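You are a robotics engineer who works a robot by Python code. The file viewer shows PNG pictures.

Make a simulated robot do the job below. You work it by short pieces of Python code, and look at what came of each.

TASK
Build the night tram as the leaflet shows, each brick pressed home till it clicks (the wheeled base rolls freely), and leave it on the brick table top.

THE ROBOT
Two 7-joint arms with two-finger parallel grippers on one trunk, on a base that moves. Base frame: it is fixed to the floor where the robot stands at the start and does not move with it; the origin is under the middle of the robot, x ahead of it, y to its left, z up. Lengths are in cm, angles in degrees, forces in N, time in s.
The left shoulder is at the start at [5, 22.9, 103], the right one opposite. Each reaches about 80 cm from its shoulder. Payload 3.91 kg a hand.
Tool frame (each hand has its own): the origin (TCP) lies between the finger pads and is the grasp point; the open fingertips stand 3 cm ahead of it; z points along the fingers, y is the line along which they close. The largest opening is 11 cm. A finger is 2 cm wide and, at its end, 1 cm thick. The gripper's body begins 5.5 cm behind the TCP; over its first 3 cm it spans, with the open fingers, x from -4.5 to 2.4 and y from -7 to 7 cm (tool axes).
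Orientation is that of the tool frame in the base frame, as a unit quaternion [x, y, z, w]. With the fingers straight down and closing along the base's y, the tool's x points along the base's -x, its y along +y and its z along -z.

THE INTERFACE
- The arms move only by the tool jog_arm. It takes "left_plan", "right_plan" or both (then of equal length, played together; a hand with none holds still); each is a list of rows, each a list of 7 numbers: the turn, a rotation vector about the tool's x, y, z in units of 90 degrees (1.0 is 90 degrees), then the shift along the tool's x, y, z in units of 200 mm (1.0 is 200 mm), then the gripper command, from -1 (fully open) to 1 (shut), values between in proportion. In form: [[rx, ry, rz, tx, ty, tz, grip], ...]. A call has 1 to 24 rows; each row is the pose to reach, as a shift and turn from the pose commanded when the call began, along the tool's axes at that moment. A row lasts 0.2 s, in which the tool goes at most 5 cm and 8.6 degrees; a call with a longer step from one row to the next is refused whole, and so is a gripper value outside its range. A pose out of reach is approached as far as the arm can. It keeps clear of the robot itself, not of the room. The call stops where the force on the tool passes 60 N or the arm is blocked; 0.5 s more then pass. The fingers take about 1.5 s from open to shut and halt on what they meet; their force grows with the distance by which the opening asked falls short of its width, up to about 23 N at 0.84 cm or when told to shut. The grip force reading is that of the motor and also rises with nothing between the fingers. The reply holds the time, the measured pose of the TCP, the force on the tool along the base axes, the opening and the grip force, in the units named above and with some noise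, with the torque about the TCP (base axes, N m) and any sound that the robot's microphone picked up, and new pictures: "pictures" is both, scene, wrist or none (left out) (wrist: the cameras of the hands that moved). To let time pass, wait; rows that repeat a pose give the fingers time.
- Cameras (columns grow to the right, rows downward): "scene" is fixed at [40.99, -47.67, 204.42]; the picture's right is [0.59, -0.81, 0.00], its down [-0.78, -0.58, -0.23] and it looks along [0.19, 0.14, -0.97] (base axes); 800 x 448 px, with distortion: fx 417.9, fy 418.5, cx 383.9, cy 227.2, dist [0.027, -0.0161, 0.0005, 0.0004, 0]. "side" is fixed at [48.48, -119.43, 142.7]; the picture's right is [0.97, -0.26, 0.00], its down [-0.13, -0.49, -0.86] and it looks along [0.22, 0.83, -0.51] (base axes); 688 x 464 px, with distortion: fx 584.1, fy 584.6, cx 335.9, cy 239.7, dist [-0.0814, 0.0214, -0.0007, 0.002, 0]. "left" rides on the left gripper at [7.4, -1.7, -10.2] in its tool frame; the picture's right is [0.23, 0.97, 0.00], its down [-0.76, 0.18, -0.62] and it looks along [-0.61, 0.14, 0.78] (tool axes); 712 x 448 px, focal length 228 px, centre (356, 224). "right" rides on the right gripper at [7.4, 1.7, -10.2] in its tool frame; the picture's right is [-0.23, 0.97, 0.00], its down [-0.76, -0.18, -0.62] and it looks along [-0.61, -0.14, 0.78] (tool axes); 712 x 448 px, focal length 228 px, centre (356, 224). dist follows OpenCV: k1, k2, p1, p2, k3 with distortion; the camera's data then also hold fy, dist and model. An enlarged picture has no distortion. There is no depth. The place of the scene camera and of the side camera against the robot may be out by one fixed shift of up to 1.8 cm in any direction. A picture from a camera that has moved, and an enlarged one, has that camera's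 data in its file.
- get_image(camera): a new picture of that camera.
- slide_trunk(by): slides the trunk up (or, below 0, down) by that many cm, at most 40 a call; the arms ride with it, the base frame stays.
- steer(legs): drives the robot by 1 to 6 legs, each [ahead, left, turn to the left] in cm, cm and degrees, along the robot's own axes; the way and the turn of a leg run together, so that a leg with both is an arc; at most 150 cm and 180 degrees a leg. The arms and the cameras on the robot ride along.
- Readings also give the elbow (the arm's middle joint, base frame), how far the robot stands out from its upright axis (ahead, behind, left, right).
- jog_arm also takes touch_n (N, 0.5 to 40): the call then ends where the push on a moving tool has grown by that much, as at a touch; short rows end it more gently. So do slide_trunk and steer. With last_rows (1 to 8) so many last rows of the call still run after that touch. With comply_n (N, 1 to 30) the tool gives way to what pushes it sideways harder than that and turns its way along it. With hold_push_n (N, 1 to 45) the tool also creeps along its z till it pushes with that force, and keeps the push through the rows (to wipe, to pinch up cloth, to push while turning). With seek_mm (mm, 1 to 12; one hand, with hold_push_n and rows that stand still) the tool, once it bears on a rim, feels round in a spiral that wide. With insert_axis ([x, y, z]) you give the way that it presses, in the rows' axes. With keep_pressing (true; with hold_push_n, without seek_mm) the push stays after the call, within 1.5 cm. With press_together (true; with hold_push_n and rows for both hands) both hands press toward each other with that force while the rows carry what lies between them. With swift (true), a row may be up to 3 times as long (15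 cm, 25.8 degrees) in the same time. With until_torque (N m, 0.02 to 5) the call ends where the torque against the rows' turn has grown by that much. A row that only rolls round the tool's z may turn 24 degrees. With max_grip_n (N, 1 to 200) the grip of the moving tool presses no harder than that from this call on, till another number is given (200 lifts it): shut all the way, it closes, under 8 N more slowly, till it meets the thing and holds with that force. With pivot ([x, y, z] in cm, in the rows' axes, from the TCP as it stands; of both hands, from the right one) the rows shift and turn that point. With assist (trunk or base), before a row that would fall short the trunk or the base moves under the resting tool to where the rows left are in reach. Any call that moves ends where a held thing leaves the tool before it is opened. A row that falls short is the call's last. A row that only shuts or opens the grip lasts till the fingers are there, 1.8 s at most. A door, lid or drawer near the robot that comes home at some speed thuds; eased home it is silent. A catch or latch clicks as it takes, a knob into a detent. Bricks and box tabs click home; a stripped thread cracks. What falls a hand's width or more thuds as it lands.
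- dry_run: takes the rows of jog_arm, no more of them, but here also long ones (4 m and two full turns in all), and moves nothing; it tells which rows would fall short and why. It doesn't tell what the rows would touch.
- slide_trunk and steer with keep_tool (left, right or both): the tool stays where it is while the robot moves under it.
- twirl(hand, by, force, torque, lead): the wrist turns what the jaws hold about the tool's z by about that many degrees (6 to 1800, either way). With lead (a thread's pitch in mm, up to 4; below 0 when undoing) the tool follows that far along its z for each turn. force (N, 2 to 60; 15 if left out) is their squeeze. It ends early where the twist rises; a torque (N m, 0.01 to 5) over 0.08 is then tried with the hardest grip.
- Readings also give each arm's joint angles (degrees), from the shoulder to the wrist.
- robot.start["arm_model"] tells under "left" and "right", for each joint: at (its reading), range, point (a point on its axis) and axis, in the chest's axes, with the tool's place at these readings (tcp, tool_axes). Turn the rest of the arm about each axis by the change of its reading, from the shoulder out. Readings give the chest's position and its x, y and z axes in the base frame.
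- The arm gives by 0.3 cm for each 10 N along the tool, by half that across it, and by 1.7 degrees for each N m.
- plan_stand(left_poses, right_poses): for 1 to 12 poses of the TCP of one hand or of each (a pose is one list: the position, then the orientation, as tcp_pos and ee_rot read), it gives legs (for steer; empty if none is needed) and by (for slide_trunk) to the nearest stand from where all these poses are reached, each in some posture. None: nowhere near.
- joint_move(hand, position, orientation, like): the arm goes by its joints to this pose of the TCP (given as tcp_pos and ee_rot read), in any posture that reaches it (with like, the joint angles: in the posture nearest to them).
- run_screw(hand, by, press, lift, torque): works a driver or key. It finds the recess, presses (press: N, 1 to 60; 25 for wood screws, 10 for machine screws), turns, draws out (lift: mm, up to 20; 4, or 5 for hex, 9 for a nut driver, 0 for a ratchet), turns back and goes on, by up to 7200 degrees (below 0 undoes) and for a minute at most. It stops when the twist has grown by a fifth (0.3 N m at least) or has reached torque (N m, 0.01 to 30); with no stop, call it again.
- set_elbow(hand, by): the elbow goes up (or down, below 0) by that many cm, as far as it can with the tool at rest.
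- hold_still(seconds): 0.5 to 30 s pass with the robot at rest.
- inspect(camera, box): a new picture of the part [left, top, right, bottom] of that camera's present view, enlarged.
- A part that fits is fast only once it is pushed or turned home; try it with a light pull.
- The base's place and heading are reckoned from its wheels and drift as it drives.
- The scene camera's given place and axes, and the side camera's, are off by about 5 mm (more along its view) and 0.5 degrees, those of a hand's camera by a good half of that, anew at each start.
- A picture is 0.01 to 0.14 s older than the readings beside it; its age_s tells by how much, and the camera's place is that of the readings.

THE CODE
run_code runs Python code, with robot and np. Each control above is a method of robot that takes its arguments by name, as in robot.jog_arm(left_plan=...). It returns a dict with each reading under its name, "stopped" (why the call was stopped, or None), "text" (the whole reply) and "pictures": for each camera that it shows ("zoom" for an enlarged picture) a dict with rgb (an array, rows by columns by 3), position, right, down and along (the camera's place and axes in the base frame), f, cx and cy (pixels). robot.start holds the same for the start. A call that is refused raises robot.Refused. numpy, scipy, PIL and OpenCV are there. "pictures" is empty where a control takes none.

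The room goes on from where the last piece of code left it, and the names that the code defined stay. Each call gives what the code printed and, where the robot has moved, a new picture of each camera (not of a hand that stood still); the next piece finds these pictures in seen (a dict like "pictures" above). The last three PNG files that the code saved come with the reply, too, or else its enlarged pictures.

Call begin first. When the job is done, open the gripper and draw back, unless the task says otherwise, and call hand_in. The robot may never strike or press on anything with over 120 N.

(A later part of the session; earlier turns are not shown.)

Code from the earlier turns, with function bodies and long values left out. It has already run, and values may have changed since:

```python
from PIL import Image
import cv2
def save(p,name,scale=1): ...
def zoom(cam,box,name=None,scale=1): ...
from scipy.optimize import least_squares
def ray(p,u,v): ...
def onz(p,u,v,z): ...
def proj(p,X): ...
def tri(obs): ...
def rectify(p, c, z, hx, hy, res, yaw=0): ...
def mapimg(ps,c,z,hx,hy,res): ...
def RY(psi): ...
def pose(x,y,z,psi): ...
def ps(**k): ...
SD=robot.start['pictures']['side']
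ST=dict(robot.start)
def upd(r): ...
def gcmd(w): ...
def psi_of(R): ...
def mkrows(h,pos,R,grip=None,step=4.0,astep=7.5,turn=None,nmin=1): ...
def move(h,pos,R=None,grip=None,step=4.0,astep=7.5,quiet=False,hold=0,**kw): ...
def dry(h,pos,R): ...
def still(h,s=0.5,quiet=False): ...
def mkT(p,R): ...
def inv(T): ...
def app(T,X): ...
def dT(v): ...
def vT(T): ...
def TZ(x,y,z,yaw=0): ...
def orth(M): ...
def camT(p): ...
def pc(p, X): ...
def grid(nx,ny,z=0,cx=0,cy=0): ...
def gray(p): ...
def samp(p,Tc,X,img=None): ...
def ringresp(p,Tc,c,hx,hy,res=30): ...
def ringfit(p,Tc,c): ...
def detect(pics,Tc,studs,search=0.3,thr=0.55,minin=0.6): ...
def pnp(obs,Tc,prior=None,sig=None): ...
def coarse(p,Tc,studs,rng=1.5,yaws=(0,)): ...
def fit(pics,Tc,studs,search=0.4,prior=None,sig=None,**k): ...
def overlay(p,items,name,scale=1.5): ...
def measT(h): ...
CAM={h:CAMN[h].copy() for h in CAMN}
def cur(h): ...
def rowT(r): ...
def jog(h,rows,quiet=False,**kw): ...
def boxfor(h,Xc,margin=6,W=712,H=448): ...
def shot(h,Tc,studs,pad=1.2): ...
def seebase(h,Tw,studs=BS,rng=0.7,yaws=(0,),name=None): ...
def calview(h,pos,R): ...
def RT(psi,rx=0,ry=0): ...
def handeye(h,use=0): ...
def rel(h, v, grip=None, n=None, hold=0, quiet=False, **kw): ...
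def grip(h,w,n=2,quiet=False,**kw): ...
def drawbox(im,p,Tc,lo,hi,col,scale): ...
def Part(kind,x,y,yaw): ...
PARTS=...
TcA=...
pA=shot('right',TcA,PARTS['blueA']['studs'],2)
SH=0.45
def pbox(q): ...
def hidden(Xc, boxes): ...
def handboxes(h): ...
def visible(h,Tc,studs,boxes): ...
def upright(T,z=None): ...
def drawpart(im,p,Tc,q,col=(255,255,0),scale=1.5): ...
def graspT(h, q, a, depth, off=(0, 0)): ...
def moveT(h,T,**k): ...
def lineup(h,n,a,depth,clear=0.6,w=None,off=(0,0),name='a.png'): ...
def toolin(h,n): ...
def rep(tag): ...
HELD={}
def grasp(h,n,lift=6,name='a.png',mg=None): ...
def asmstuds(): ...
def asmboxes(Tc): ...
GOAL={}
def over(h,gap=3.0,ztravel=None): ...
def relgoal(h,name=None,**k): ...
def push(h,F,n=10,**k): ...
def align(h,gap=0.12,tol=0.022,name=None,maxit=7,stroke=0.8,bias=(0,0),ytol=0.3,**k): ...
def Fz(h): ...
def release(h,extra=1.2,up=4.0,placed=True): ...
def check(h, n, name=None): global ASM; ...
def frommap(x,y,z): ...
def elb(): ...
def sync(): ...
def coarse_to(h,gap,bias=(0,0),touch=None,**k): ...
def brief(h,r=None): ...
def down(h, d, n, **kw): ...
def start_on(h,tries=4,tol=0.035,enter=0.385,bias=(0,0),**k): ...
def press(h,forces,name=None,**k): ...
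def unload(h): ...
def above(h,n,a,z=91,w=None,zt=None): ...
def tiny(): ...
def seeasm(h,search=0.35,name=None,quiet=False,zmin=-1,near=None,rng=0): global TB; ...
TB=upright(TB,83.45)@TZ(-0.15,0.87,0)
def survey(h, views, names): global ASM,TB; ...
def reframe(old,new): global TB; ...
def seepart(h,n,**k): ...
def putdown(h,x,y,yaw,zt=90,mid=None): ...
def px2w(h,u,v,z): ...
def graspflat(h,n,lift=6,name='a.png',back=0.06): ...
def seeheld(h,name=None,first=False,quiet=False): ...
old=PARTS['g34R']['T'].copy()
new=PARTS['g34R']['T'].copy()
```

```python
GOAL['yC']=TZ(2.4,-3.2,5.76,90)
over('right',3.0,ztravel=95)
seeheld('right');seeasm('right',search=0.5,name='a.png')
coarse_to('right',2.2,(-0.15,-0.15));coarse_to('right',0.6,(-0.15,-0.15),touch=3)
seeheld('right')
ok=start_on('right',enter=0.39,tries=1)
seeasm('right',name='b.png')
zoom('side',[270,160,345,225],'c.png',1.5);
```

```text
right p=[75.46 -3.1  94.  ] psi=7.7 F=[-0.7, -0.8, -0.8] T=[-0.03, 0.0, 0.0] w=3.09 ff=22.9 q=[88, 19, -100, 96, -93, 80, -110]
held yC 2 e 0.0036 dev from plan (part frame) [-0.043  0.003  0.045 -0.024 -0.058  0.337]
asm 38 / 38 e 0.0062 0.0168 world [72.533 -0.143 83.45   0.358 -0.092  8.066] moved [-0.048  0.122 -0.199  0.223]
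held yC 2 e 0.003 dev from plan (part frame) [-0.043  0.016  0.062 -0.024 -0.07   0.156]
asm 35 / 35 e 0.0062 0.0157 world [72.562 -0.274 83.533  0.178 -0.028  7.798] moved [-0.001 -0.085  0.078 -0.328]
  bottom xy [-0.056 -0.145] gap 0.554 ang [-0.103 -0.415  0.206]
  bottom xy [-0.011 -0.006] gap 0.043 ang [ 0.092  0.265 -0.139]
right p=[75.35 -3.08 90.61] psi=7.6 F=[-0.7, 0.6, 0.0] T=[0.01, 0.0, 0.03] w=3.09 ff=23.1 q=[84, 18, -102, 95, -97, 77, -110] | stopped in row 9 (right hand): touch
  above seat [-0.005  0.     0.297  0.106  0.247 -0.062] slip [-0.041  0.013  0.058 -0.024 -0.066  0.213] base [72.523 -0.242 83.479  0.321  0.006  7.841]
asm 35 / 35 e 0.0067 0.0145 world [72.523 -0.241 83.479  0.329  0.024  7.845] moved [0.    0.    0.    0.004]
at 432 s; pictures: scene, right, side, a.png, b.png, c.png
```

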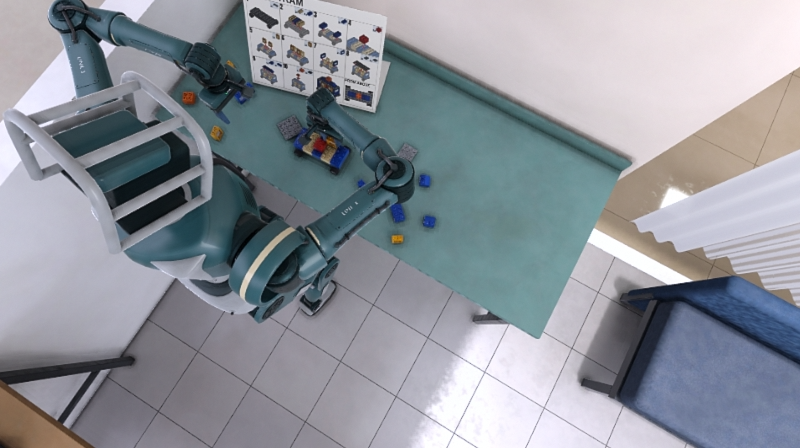

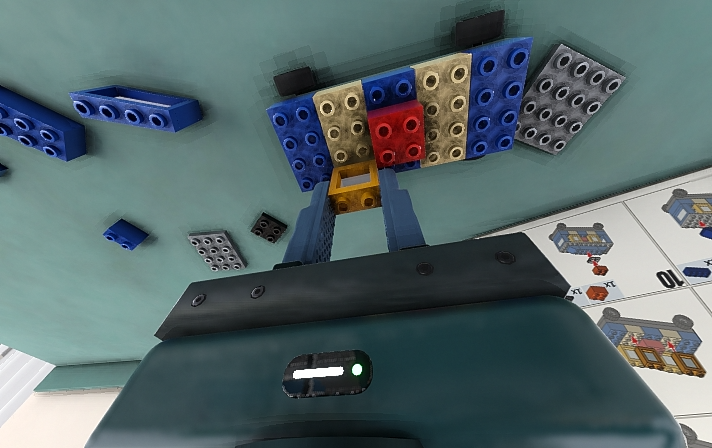

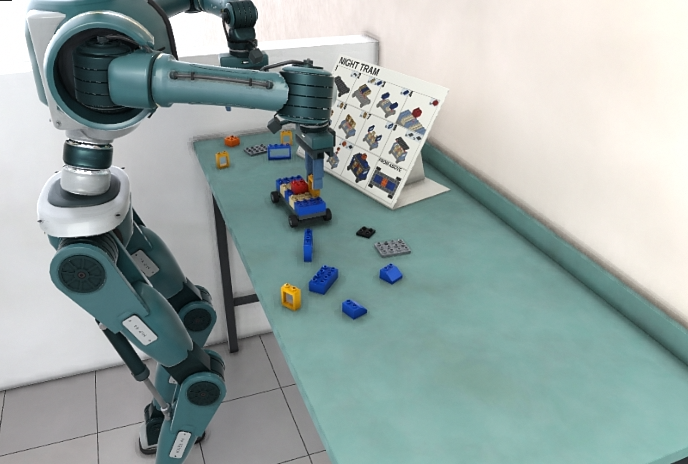

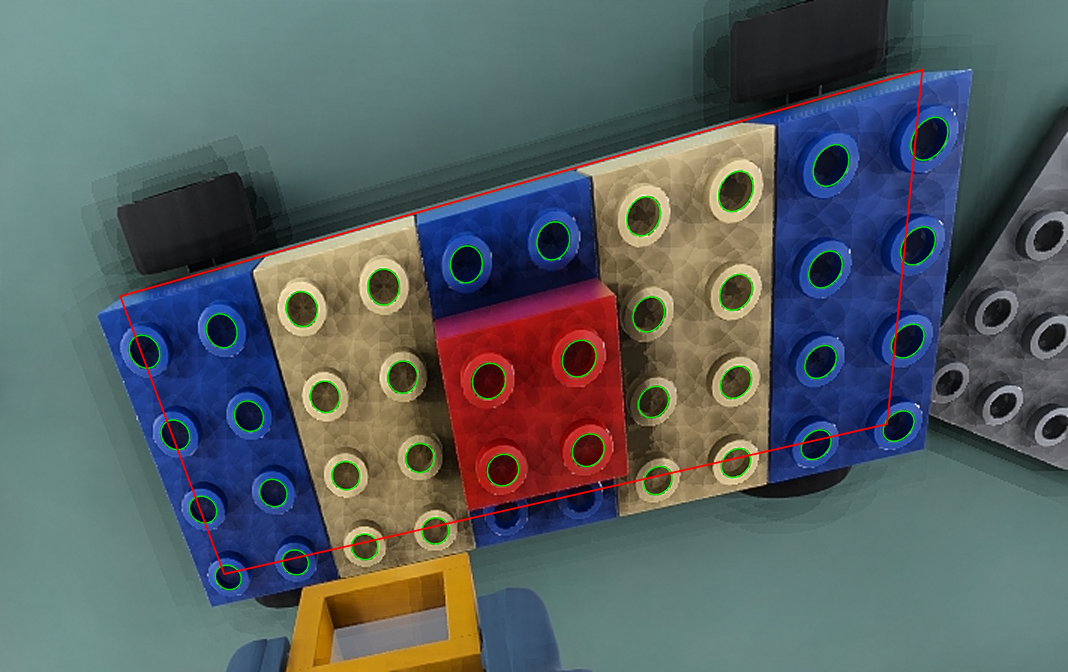

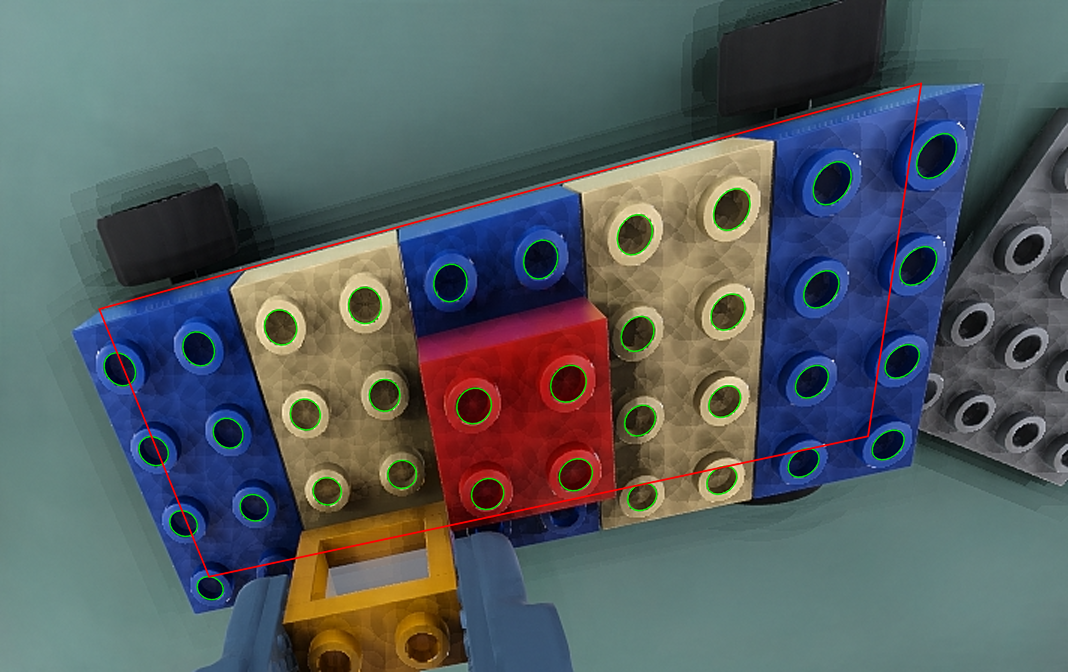

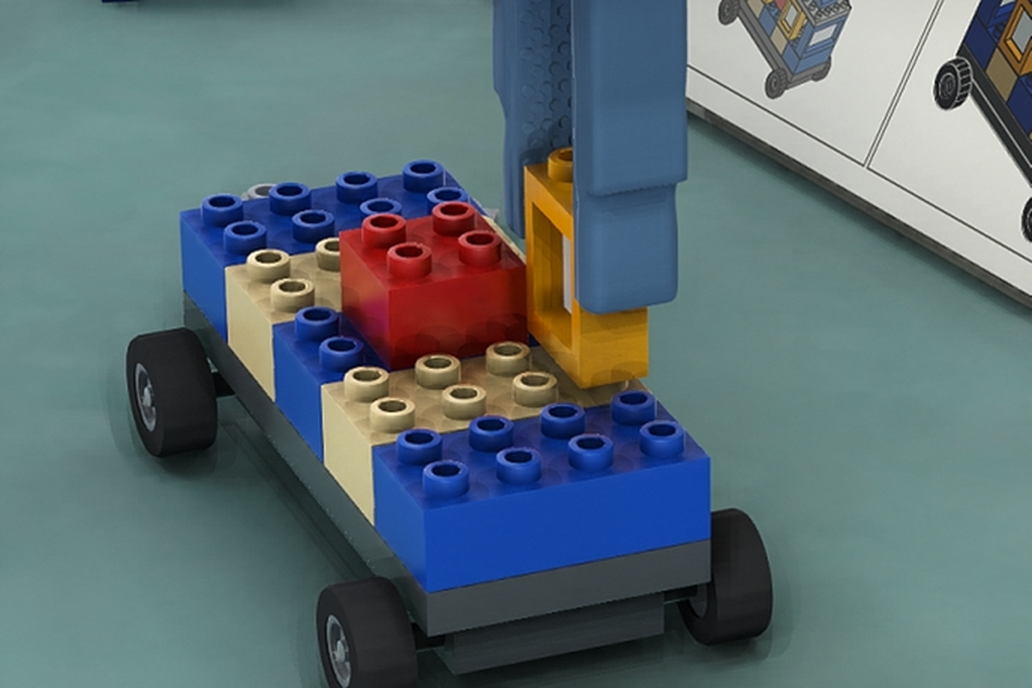

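```python
ok=press('right',[8,12,16])
if ok:
    push('right',13,4);relgoal('right')
    release('right',extra=1.0);check('right','yC','a.png')
    above('right','yD',-90,z=92,zt=96,w=4.8)
    lineup('right','yD',-90,1.5,clear=0.9,name=None)
    grasp('right','yD',lift=9,name='b.png')
```

```text
right p=[75.35 -3.04 90.61] psi=7.6 F=[-0.9, -0.3, 7.9] T=[-0.07, 0.06, -0.04] w=3.09 ff=23.0 q=[84, 18, -102, 94, -97, 77, -110]
  above seat [-0.002 -0.     0.293  0.053  0.291 -0.104] slip [-0.042  0.011  0.056 -0.024 -0.069  0.19 ] base [72.532 -0.201 83.48   0.365 -0.052  7.862]
right p=[75.2  -2.93 90.62] psi=7.6 F=[-3.3, 0.3, 12.8] T=[-0.11, 0.06, -0.01] w=3.09 ff=22.9 q=[84, 18, -102, 94, -97, 77, -110]
  above seat [-0.002 -0.008  0.288  0.057  0.322 -0.113] slip [-0.042  0.01   0.054 -0.024 -0.067  0.218] base [72.374 -0.091 83.494  0.393 -0.054  7.898]
right p=[75.18 -2.95 90.62] psi=7.6 F=[-1.7, -0.3, 16.3] T=[-0.13, 0.03, -0.03] w=3.09 ff=22.9 q=[84, 18, -102, 95, -97, 77, -110]
  above seat [ 0.005  0.014  0.296 -0.229  0.327 -0.182] slip [-0.041  0.017  0.064 -0.024 -0.071  0.138] base [72.368 -0.129 83.492  0.268  0.002  7.888]
at 438 s; pictures: scene, side, 728_zoom.png, 730_zoom.png, 731_zoom.png
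```

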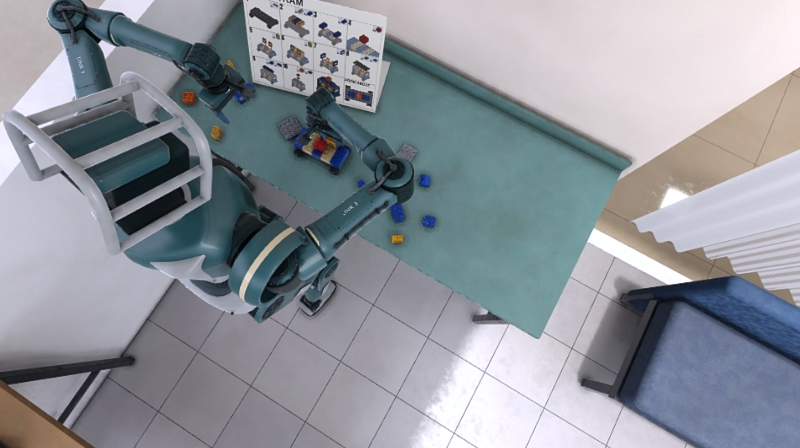

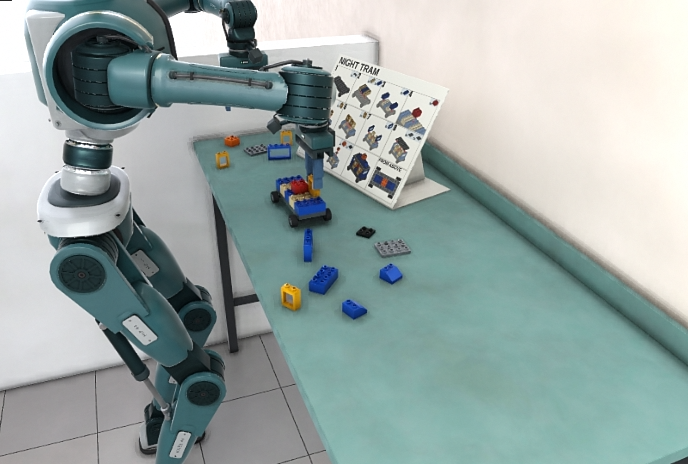

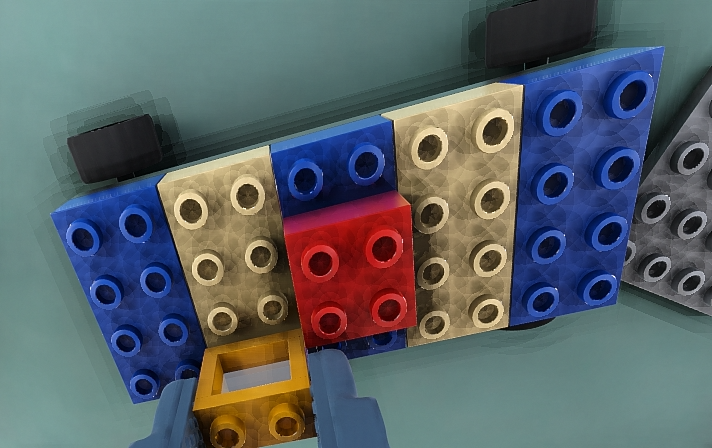

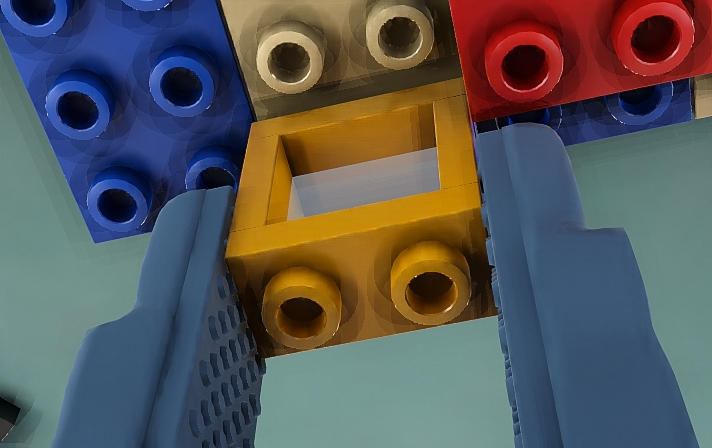

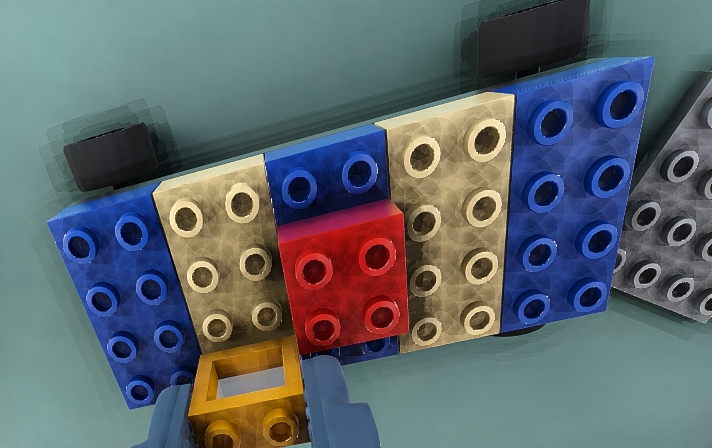

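```python
unload('right')
def sidefit(box,name=None,scale=2,held=None):
    p=zoom('side',box)
    global SIDE
    Tc=inv(SIDE)@upright(TB)
    st=asmstuds();hb=[]
    ok=np.ones(len(st),bool)
    for d in ([.33,0,0],[-.33,0,0],[0,.33,0],[0,-.33,0]): ok&=~hidden(app(Tc,st+d),asmboxes(Tc))
    vs=st[ok]
    Tc2,obs,e=fit([p],Tc,vs,search=0.5,prior=Tc,sig=[5,5,5,.3,.3,.3],minin=0.5)
    return p,Tc2,vs,obs,e
SIDE=camT(SD).copy()
p=zoom('side',[268,160,348,228]);Tc=inv(SIDE)@upright(TB)
im=overlay(p,[(Tc,asmstuds(),None,(0,255,0))],'a.png',1.5)
n,Tt=HELD['right'];q=PARTS[n]
for i in range(3):
    Tc=inv(CAM['right'])@Tt;ph=shot('right',Tc,np.vstack([grid(2,1),grid(2,1,-4.3)]),1.3)
    T2,obs,e=fit([ph],Tc,q['studs'],search=0.2,prior=inv(CAM['right'])@q['Tt0'],sig=[3,3,3,.3,.2,3])
    print(vT(q['G']@CAM['right']@T2),[(round(o['ri'],3),round(o['ro'],3),o['fi'],o['fo']) for o in obs])
im=overlay(ph,[(T2,q['studs'],obs,(0,255,0))],None,2);drawpart(im,ph,T2,q,scale=2);Image.fromarray(im).save('b.png')
save(ph,'c.png',2)
```

```text
unloaded F [0.5, 0.3, 2.5]
[-0.049 -0.016  0.013 -0.024 -0.018  0.07 ] [(np.float64(0.296), np.float64(0.474), np.float64(0.8541666666666666), np.float64(0.5833333333333334)), (np.float64(0.304), np.float64(0.468), np.float64(0.9791666666666666), np.float64(0.625))]
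[-0.049 -0.016  0.013 -0.024 -0.018  0.071] [(np.float64(0.296), np.float64(0.474), np.float64(0.8333333333333334), np.float64(0.5833333333333334)), (np.float64(0.304), np.float64(0.467), np.float64(0.9791666666666666), np.float64(0.625))]
[-0.049 -0.014  0.016 -0.024 -0.018  0.056] [(np.float64(0.296), np.float64(0.474), np.float64(0.8333333333333334), np.float64(0.6041666666666666)), (np.float64(0.304), np.float64(0.467), np.float64(0.9791666666666666), np.float64(0.625))]
at 440 s; pictures: scene, side, a.png, b.png, c.png
```

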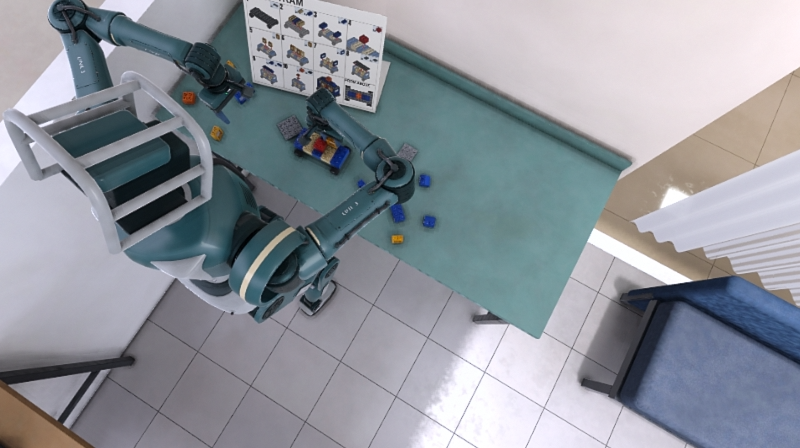

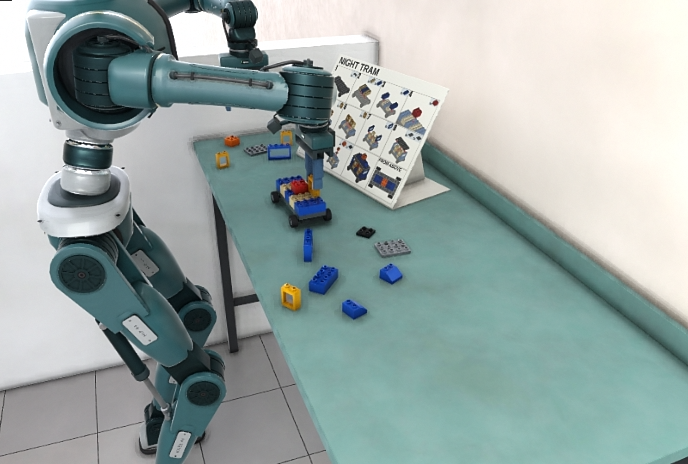

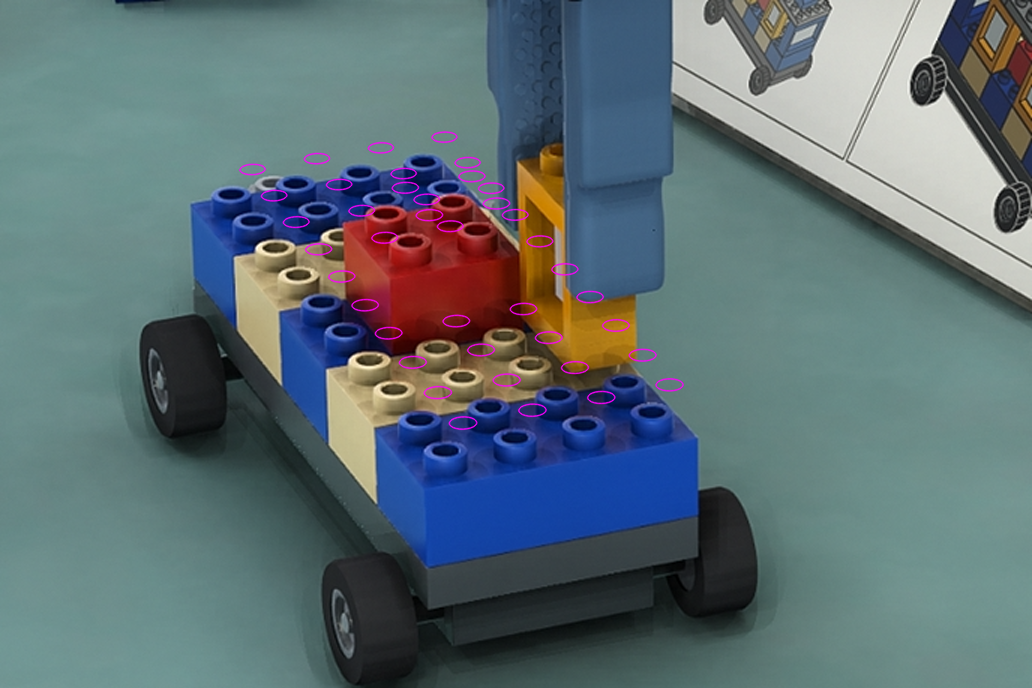

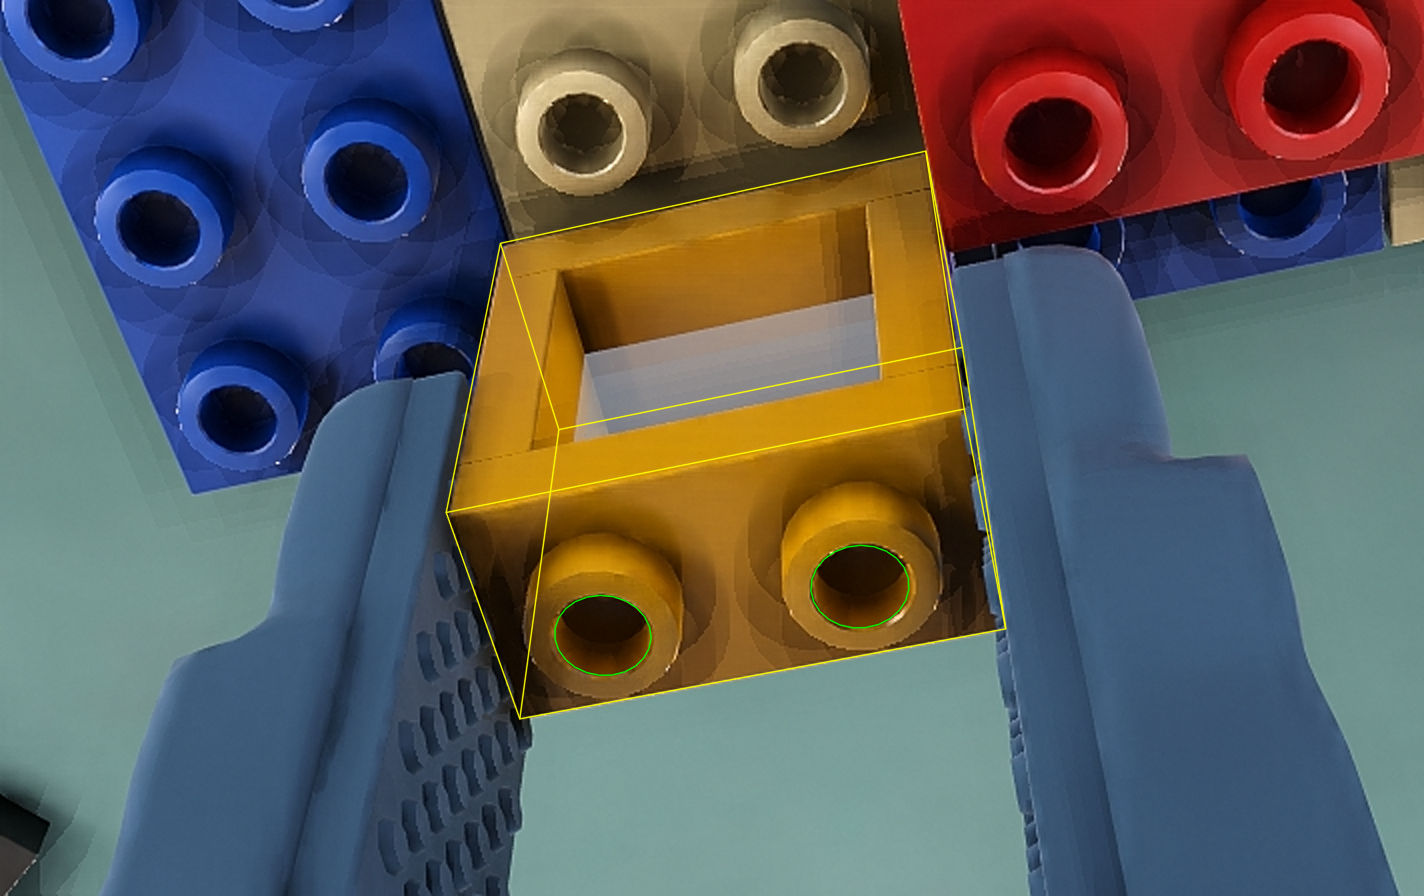

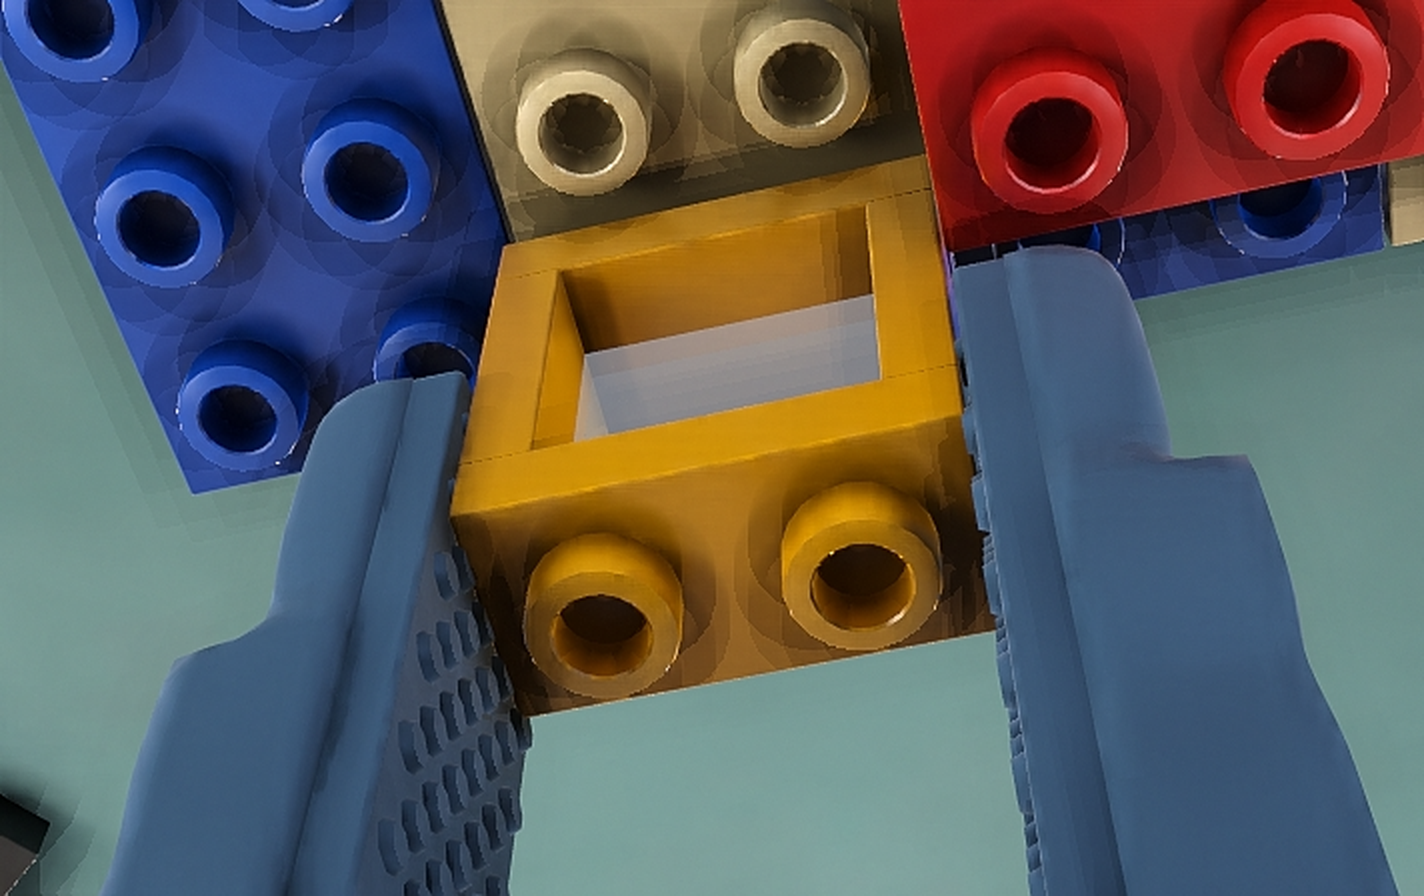

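```python
from scipy.ndimage import gaussian_filter1d,map_coordinates
DIM=dict(g=0.015,sh=0.45,ri=0.30,ro=0.47)
def edgemodel(q,D,step=0.12):
    # returns points, tangents, weights
    a=q['nx']*.8-D['g'];b=q['ny']*.8-D['g'];zt=-D['sh'];zb=zt-q['h'];P=[];Tn=[];W=[]
    def seg(A,B,L,w=1):
        A=np.array(A,float);B=np.array(B,float);n=max(2,int(L/step));t=(np.arange(n)+.5)/n;t=0.04+0.92*t
        P.append(A+(B-A)*t[:,None]);Tn.append(np.tile((B-A)/np.linalg.norm(B-A),(n,1)));W.append(np.full(n,w))
    LA,LB=q['nx']*1.6,q['ny']*1.6
    sl=q['kind']=='sl'
    for s in (1,-1):
        seg([-a,s*b,zb],[a,s*b,zb],LA);seg([s*a,-b,zb],[s*a,b,zb],LB)
        if sl:
            seg([s*a,-b,zt],[s*a,-0.1,zt],1.5);seg([s*a,-b,zt],[s*a,-b,zb],q['h']);seg([s*a,b,zb+0.35],[s*a,b,zb],0.35)
            if s<0: seg([-a,-b,zt],[a,-b,zt],LA)
        else:
            seg([-a,s*b,zt],[a,s*b,zt],LA);seg([s*a,-b,zt],[s*a,b,zt],LB)
            for t in (1,-1): seg([s*a,t*b,zt],[s*a,t*b,zb],q['h'])
    th=np.linspace(0,2*np.pi,28,endpoint=False);U=np.stack([np.cos(th),np.sin(th),0*th],1);V=np.stack([-np.sin(th),np.cos(th),0*th],1)
    for s in q['studs']:
        for r in (D['ri'],D['ro']): P.append(s+U*r);Tn.append(V);W.append(np.full(28,0.7))
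    return np.vstack(P),np.vstack(Tn),np.concatenate(W)
def edgefind(p,Tc,q,D,boxes,R):
    P,Tn,W=edgemodel(q,D);Xc=app(Tc,P)
    lo,hi=pbox(q);own=[(Tc,lo+0.06,hi-0.06)] if q['kind']!='sl' else [(Tc,lo+0.06,np.array([hi[0],0,hi[2]])-0.06),(Tc,lo+0.06,np.array([hi[0]-.06,hi[1]-.06,lo[2]+.4]))]
    vis=~hidden(Xc,own+boxes)
    body=P[:,2]<-0.1
    vis[body]&=~hidden(Xc[body],[(Tc,s-[.47,.47,SH-.02],s+[.47,.47,0]) for s in q['studs']])
    uv=pc(p,Xc);t=pc(p,app(Tc,P+Tn*0.01))-uv;t/=np.linalg.norm(t,axis=1)[:,None];nrm=np.stack([-t[:,1],t[:,0]],1)
    H,Wd=p['rgb'].shape[:2];vis&=(uv[:,0]>R+4)&(uv[:,0]<Wd-R-5)&(uv[:,1]>R+4)&(uv[:,1]<H-R-5)
    idx=np.where(vis)[0];s=np.arange(-R-3,R+3.01,0.5)
    if 'f32' not in p: p['f32']=p['rgb'].astype(np.float32)
    prof=0
    for o in (-2,0,2):
        XY=(uv[idx,None]+nrm[idx,None]*s[None,:,None]+t[idx,None]*o).astype(np.float32)
        prof=prof+cv2.remap(p['f32'],XY[...,0],XY[...,1],cv2.INTER_LINEAR)/3
    G=np.linalg.norm(gaussian_filter1d(prof,2.0,axis=1,order=1),axis=2)[:,6:-6];s=s[6:-6]
    j=G.argmax(1);ok=(j>0)&(j<len(s)-1)&(G.max(1)>1.5);j=np.clip(j,1,len(s)-2);k=np.arange(len(j))
    y0,y1,y2=G[k,j-1],G[k,j],G[k,j+1];d=s[j]+0.25*(y0-y2)/(y0-2*y1+y2-1e-9)
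    idx=idx[ok];return idx,uv[idx]+nrm[idx]*d[ok,None],nrm[idx],W[idx]*np.clip(y1[ok]/5,0.3,1)
def edgefit(p,Tc,q,boxes=[],prior=None,sig=None,free=(),Rs=(6,4,3),D=None):
    D=dict(DIM if D is None else D)
    for R in Rs:
        idx,m,nrm,w=edgefind(p,Tc,q,D,boxes,R)
        P0=edgemodel(q,D)[0][idx]
        def res(v):
            T=Tc@dT(v[:6]);P=P0
            if free: P=edgemodel(q,{**D,**{k:D[k]+v[6+i] for i,k in enumerate(free)}})[0][idx]
            e=((pc(p,app(T,P))-m)*nrm).sum(1)*w/0.5
            return e if prior is None else np.r_[e,np.repeat(vT(inv(prior)@T)/np.array(sig),9)]
        s=least_squares(res,np.zeros(6+len(free)),loss='soft_l1',x_scale=[.01]*3+[.2]*3+[.01]*len(free))
        Tc=Tc@dT(s.x[:6])
        for i,k in enumerate(free): D[k]+=s.x[6+i]
    e=s.fun[:len(idx)]*0.5/w
    return Tc,D,m,e
def showedges(p,m,e,name,scale=2):
    im=cv2.resize(p['rgb'],None,fx=scale,fy=scale,interpolation=cv2.INTER_CUBIC)
    for (u,v),x in zip(m,e): cv2.circle(im,(int(round((u+.5)*scale)),int(round((v+.5)*scale))),2,(0,255,0) if abs(x)<0.8 else (255,0,0),-1)
    Image.fromarray(im).save(name)
T1,D,m,e=edgefit(pA,TcA,PARTS['blueA'],free=('g','sh','ri','ro'));print(D,vT(inv(TcA)@T1),np.median(abs(e)),len(e))
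fb=[(T,np.minimum(lo,hi)-0.03,np.maximum(lo,hi)+0.03) for T,lo,hi in handboxes('right')]
pr=inv(CAM['right'])@q['Tt0']
for DD in (DIM,D):
    T3,D3,m,e=edgefit(ph,T2,q,fb,prior=pr,sig=[3,3,3,1,1,3],D=DD);print(vT(q['G']@CAM['right']@T3),np.median(abs(e)),len(e))
showedges(ph,m,e,'a.png')
```

```text
{'g': np.float64(0.030294075916839858), 'sh': np.float64(0.4020729689429396), 'ri': np.float64(0.29752714743452163), 'ro': np.float64(0.4598623095202033)} [ 0.006  0.018  0.042 -0.115 -0.257  0.053] 0.2154102026688299 703
[-0.037  0.002  0.062 -0.053 -0.276  0.101] 0.6809139487392482 220
[-0.023  0.087  0.172 -0.093 -0.335  0.166] 0.4949525626288903 224
at 440 s; pictures: a.png
```

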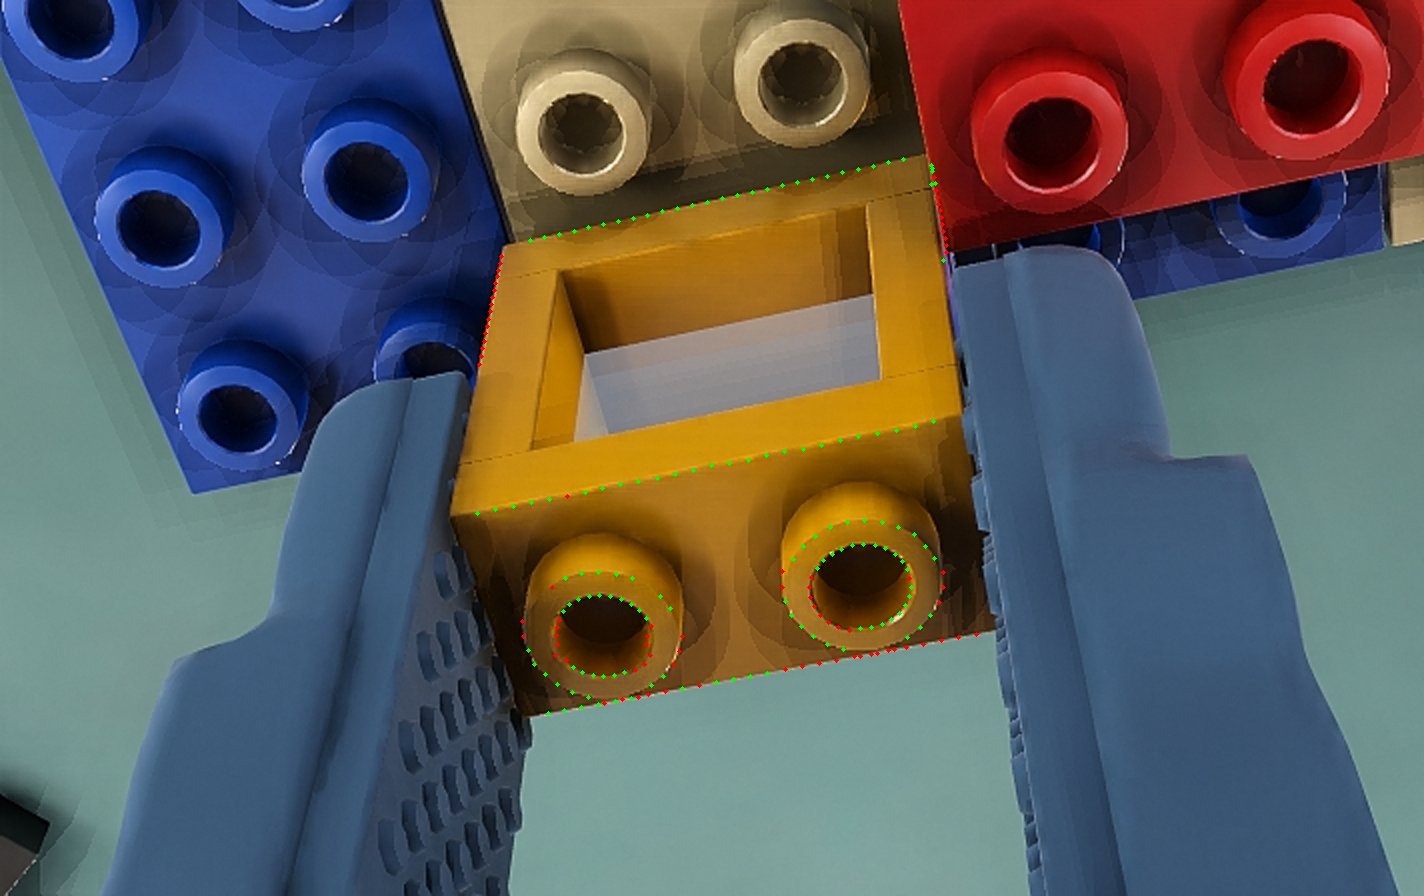

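```python
print(edgefit(ph,T3,q,fb,prior=pr,sig=[3,3,3,1,1,3],D=D,free=('g','sh'))[1])
DIM=dict(g=0.027,sh=0.41,ri=0.298,ro=0.462)
def fingerboxes(h,m=0.03): return [(T,np.minimum(lo,hi)-m,np.maximum(lo,hi)+m) for T,lo,hi in handboxes(h)]
_seeheld=seeheld
def seeheld(h,name=None,first=False,quiet=False):
    n,Tt=HELD[h];q=PARTS[n]
    if len(q['studs'])>=8: return _seeheld(h,name,first,quiet)
    Tc=inv(CAM[h])@Tt
    p=shot(h,Tc,np.vstack([grid(q['nx'],q['ny']),grid(q['nx'],q['ny'],-q['h']-SH)]),pad=1.3)
    T2,obs,e=fit([p],Tc,q['studs'],search=0.35,prior=Tc,sig=[3,3,.03,.2,.2,1.0],minin=0.45)
    if T2 is None:
        overlay(p,[(Tc,q['studs'],obs,(0,255,0))],'a.png'); raise RuntimeError('held part not found')
    T3,D,m,e=edgefit(p,T2,q,fingerboxes(h),prior=inv(CAM[h])@q['Tt0'],sig=[3,3,1,1,.5,2])
    Tt=CAM[h]@T3;HELD[h]=(n,Tt)
    if not quiet: print('held',n,len(e),'med px',round(np.median(abs(e)),2),'dev from plan (part frame)',vT(q['G']@Tt))
    if name: showedges(p,m,e,name,1.5)
    return Tt
HELD['right']=('yC',CAM['right']@T3)
down('right',-0.5,3,hold=2,quiet=True)
seeheld('right');seeheld('right','a.png')
ok=False
if start_on('right',enter=0.385,tries=1): ok=press('right',[8,12,16])
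zoom('side',[280,160,345,215],'c.png',1.5);
```

```text
{'g': np.float64(0.03452573422227523), 'sh': np.float64(0.41391788549800096), 'ri': np.float64(0.29752714743452163), 'ro': np.float64(0.4598623095202033)}
held yC 212 med px 0.31 dev from plan (part frame) [-0.037  0.026  0.079  0.127  0.024  0.092]
held yC 211 med px 0.27 dev from plan (part frame) [-0.035  0.028  0.081  0.098  0.049  0.097]
asm 35 / 35 e 0.0061 0.0187 world [72.57  -0.165 83.461  0.324 -0.163  7.766] moved [ 0.195 -0.064 -0.031 -0.122]
  bottom xy [-0.044  0.071] gap 0.378 ang [ 0.227  0.394 -0.216]
  bottom xy [ 0.053 -0.054] gap 0.049 ang [-0.001 -0.284  0.285]
  bottom xy [-0.013 -0.007] gap 0.118 ang [-0.22   0.158 -0.202]
right p=[75.34 -2.95 90.17] psi=7.6 F=[0.5, 0.0, -0.1] T=[0.0, 0.0, 0.03] w=3.09 ff=22.5 q=[84, 18, -102, 95, -98, 76, -109] | stopped in row 15 (right hand): touch
  above seat [ 0.006 -0.001 -0.035 -0.595 -0.149  0.01 ] slip [-0.029  0.054  0.127 -0.012 -0.229  0.113] base [72.491 -0.109 83.436  0.269  0.014  7.673]
right p=[75.26 -2.95 90.3 ] psi=7.6 F=[0.2, -0.5, 9.0] T=[-0.1, 0.1, 0.02] w=3.09 ff=22.9 q=[84, 18, -102, 95, -98, 76, -109] | heard: click
  above seat [ 0.009 -0.007 -0.04  -0.552 -0.071 -0.006] slip [-0.029  0.055  0.128 -0.006 -0.195  0.086] base [72.41  -0.122 83.567  0.202 -0.02   7.661]
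CLICK at 8
at 450 s; pictures: scene, right, side, a.png, c.png
```

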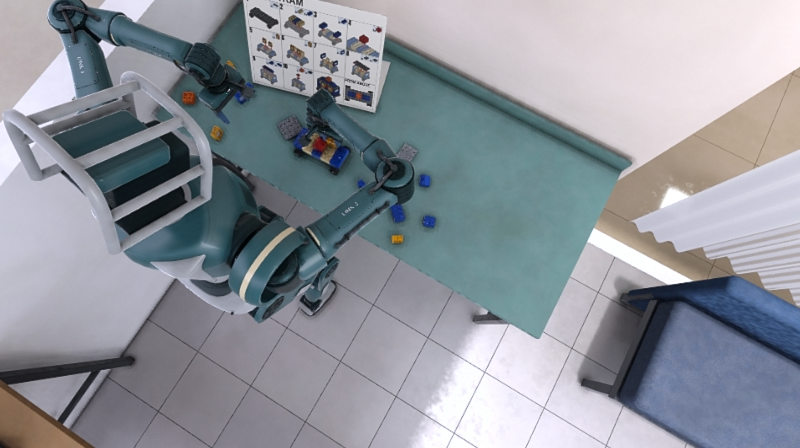

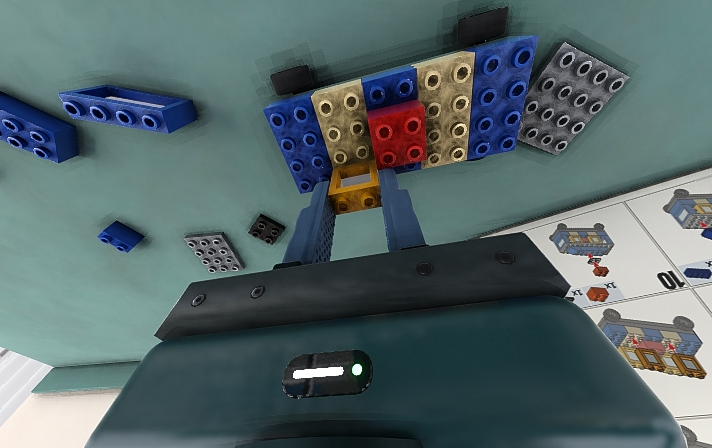

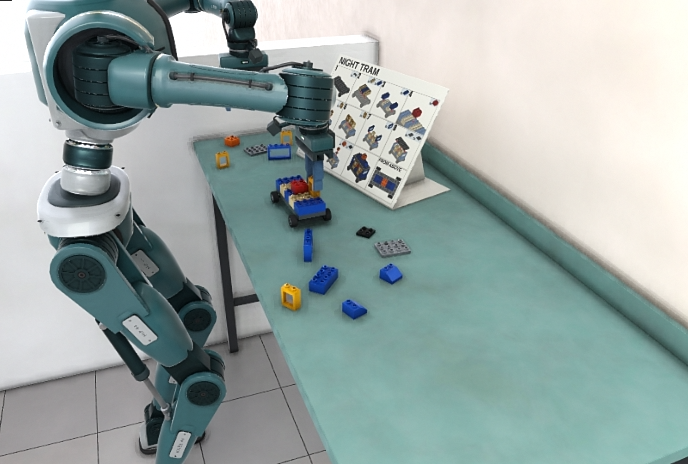

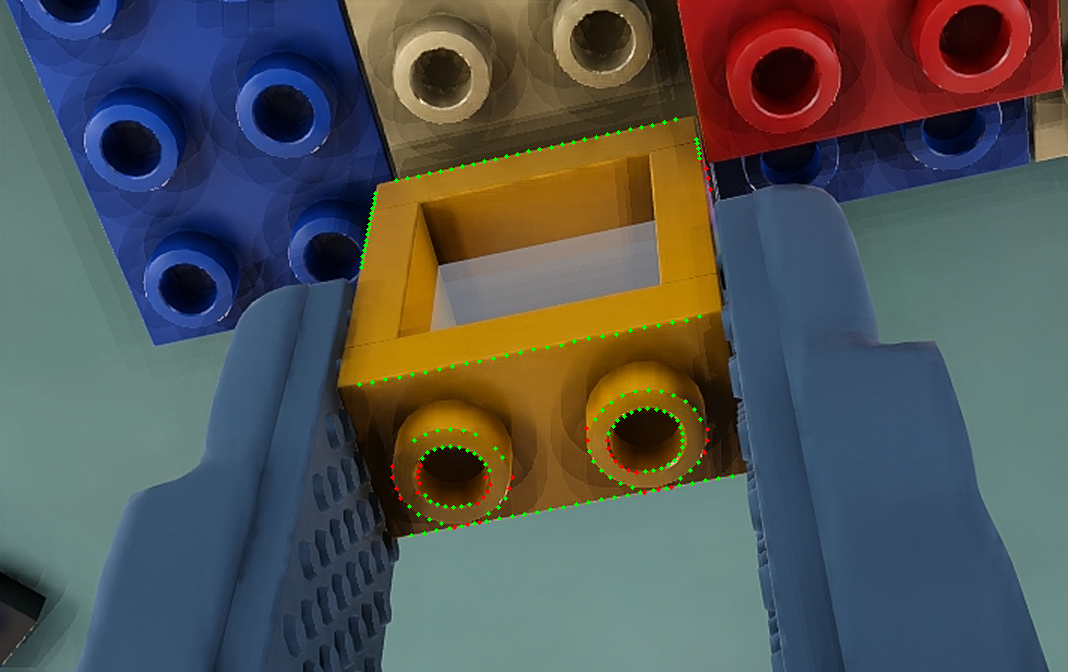

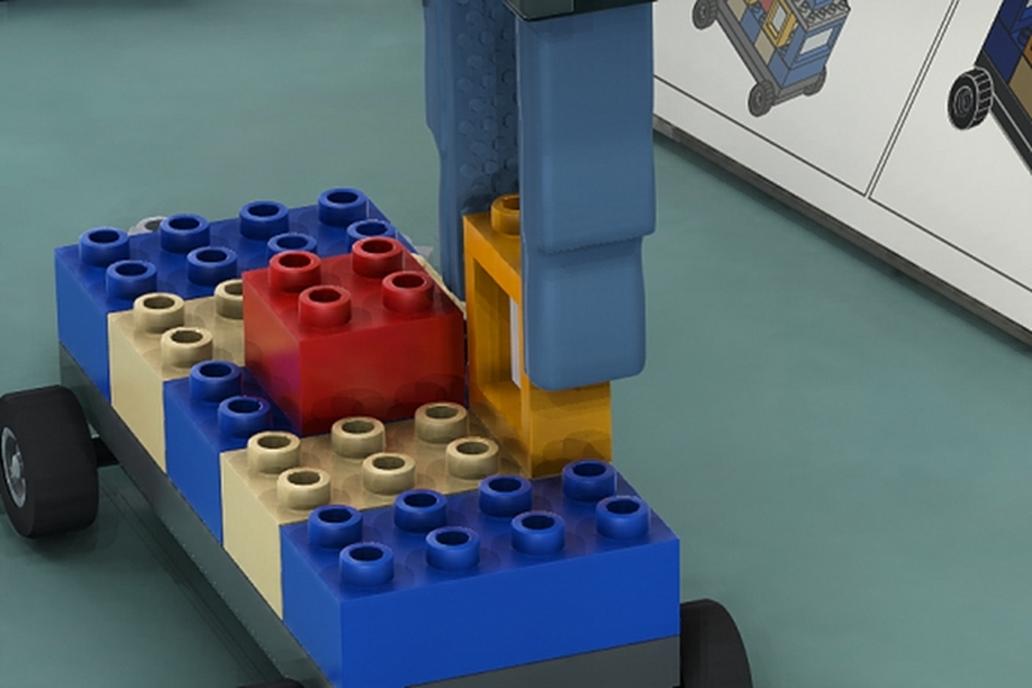

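```python
def rayshift(h,dz):
    # slide the held part's estimate along the camera ray so that it is dz higher
    n,Tt=HELD[h];c=Tt[:3,3]-CAM[h][:3,3];Tt=Tt.copy();Tt[:3,3]+=c*(-dz/c[2]);HELD[h]=(n,Tt)
def start2(h,tries=3,F=6,**k):
    for t in range(tries):
        align(h,tol=0.03,maxit=4,ytol=0.5,**k)
        r=down(h,1.2,17,touch_n=F,hold=2)
        e=relgoal(h,**k)
        if e[2]<0.2: return True
        rayshift(h,0.425-e[2]);print('  on stud tops; z corrected by',round(0.425-e[2],3))
        down(h,-0.3,2,hold=1,quiet=True)
    return False
push('right',13,4);relgoal('right')
release('right',extra=1.0);check('right','yC')
above('right','yD',-90,z=92,zt=96,w=4.8)
lineup('right','yD',-90,1.4,clear=0.9,name=None)
grasp('right','yD',lift=9,name='b.png')
GOAL['yD']=TZ(2.4,3.2,5.76,90)
move('right',[68,-18,97],-65,quiet=True,step=3,astep=6);seeheld('right')
over('right',4.5,ztravel=97)
seeheld('right');seeasm('right',search=0.5,name='a.png');
```

```text
right p=[75.27 -2.96 90.3 ] psi=7.6 F=[-2.2, 0.0, 13.6] T=[-0.16, 0.14, -0.01] w=3.09 ff=23.7 q=[84, 18, -102, 95, -98, 76, -109]
  above seat [ 0.013 -0.015 -0.041 -0.477 -0.03  -0.02 ] slip [-0.028  0.056  0.131 -0.019 -0.175  0.075] base [72.405 -0.134 83.574  0.229  0.009  7.664]
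  unloaded F [-0.2, -0.1, 2.4]
right p=[75.27 -3.09 94.08] psi=7.6 F=[-0.1, 0.1, -0.1] T=[-0.01, 0.01, 0.01] w=4.18 ff=0.2 q=[87, 19, -99, 97, -94, 80, -109]
asm 38 / 38 e 0.0078 0.0349 world [72.439 -0.081 83.607  0.229 -0.075  7.674] moved [0.04  0.048 0.032 0.01 ]
  seat of yC [ 0.029  0.039  0.028 -0.     0.002  0.197] 36 2
right p=[ 63.11 -35.82  91.94] psi=-141.9 F=[0.3, -0.5, 0.1] T=[0.0, 0.0, 0.02] w=4.8 ff=0.1 q=[80, 87, -100, 129, -103, 75, 5]
yD n 2 / 2 e 0.0011 world [ 63.    -35.821  84.254   0.001   0.003 -52.391]
  err [ 0.001 -0.079  0.03  -0.027 -0.009  0.058]
  err [-0.005 -0.071  0.045 -0.027 -0.009  0.018]
  err [-0.011  0.006 -0.033 -0.018 -0.036 -0.138]
right p=[ 62.93 -35.87  88.12] psi=-142.6 F=[0.8, 0.5, -0.2] T=[-0.01, -0.02, -0.03] w=4.8 ff=0.0 q=[75, 85, -102, 126, -108, 69, 7]
right p=[ 62.89 -35.85  85.49] psi=-142.4 F=[-0.6, 0.4, -0.2] T=[0.0, 0.0, -0.03] w=4.8 ff=0.1 q=[72, 83, -104, 124, -111, 65, 8]
  before closing [-0.052  0.054 -0.09  -0.009 -0.031 -0.129]
right p=[ 62.89 -35.84  85.49] psi=-142.4 F=[-0.5, 0.0, -0.4] T=[0.01, 0.02, -0.02] w=3.1 ff=23.1 q=[72, 83, -104, 124, -111, 65, 8]
right p=[ 62.89 -35.84  85.49] psi=-142.4 F=[-0.6, 0.0, -0.5] T=[0.01, 0.0, -0.02] w=3.1 ff=23.2 q=[72, 83, -104, 124, -111, 65, 8]
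right p=[ 62.81 -35.7   94.36] psi=-142.4 F=[0.3, 1.1, 0.6] T=[0.03, -0.04, -0.04] w=3.1 ff=23.0 q=[79, 89, -94, 131, -100, 79, 5]
held yD 227 med px 0.38 dev from plan (part frame) [-0.022  0.033 -0.114 -0.021 -0.169 -0.066]
held yD 223 med px 0.32 dev from plan (part frame) [-0.021  0.06  -0.067 -0.07  -0.417  0.037]
right p=[74.46  3.57 95.57] psi=7.6 F=[0.0, -0.6, 0.0] T=[0.01, -0.03, -0.01] w=3.1 ff=23.0 q=[83, 8, -93, 89, -97, 87, -106]
held yD 228 med px 0.53 dev from plan (part frame) [-0.025  0.054 -0.086 -0.029 -0.423 -0.033]
asm 35 / 35 e 0.0084 0.0316 world [72.489 -0.202 83.548  0.479 -0.194  7.666] moved [ 0.034 -0.126 -0.059 -0.008]
at 476 s; pictures: scene, right, side, b.png, a.png
```

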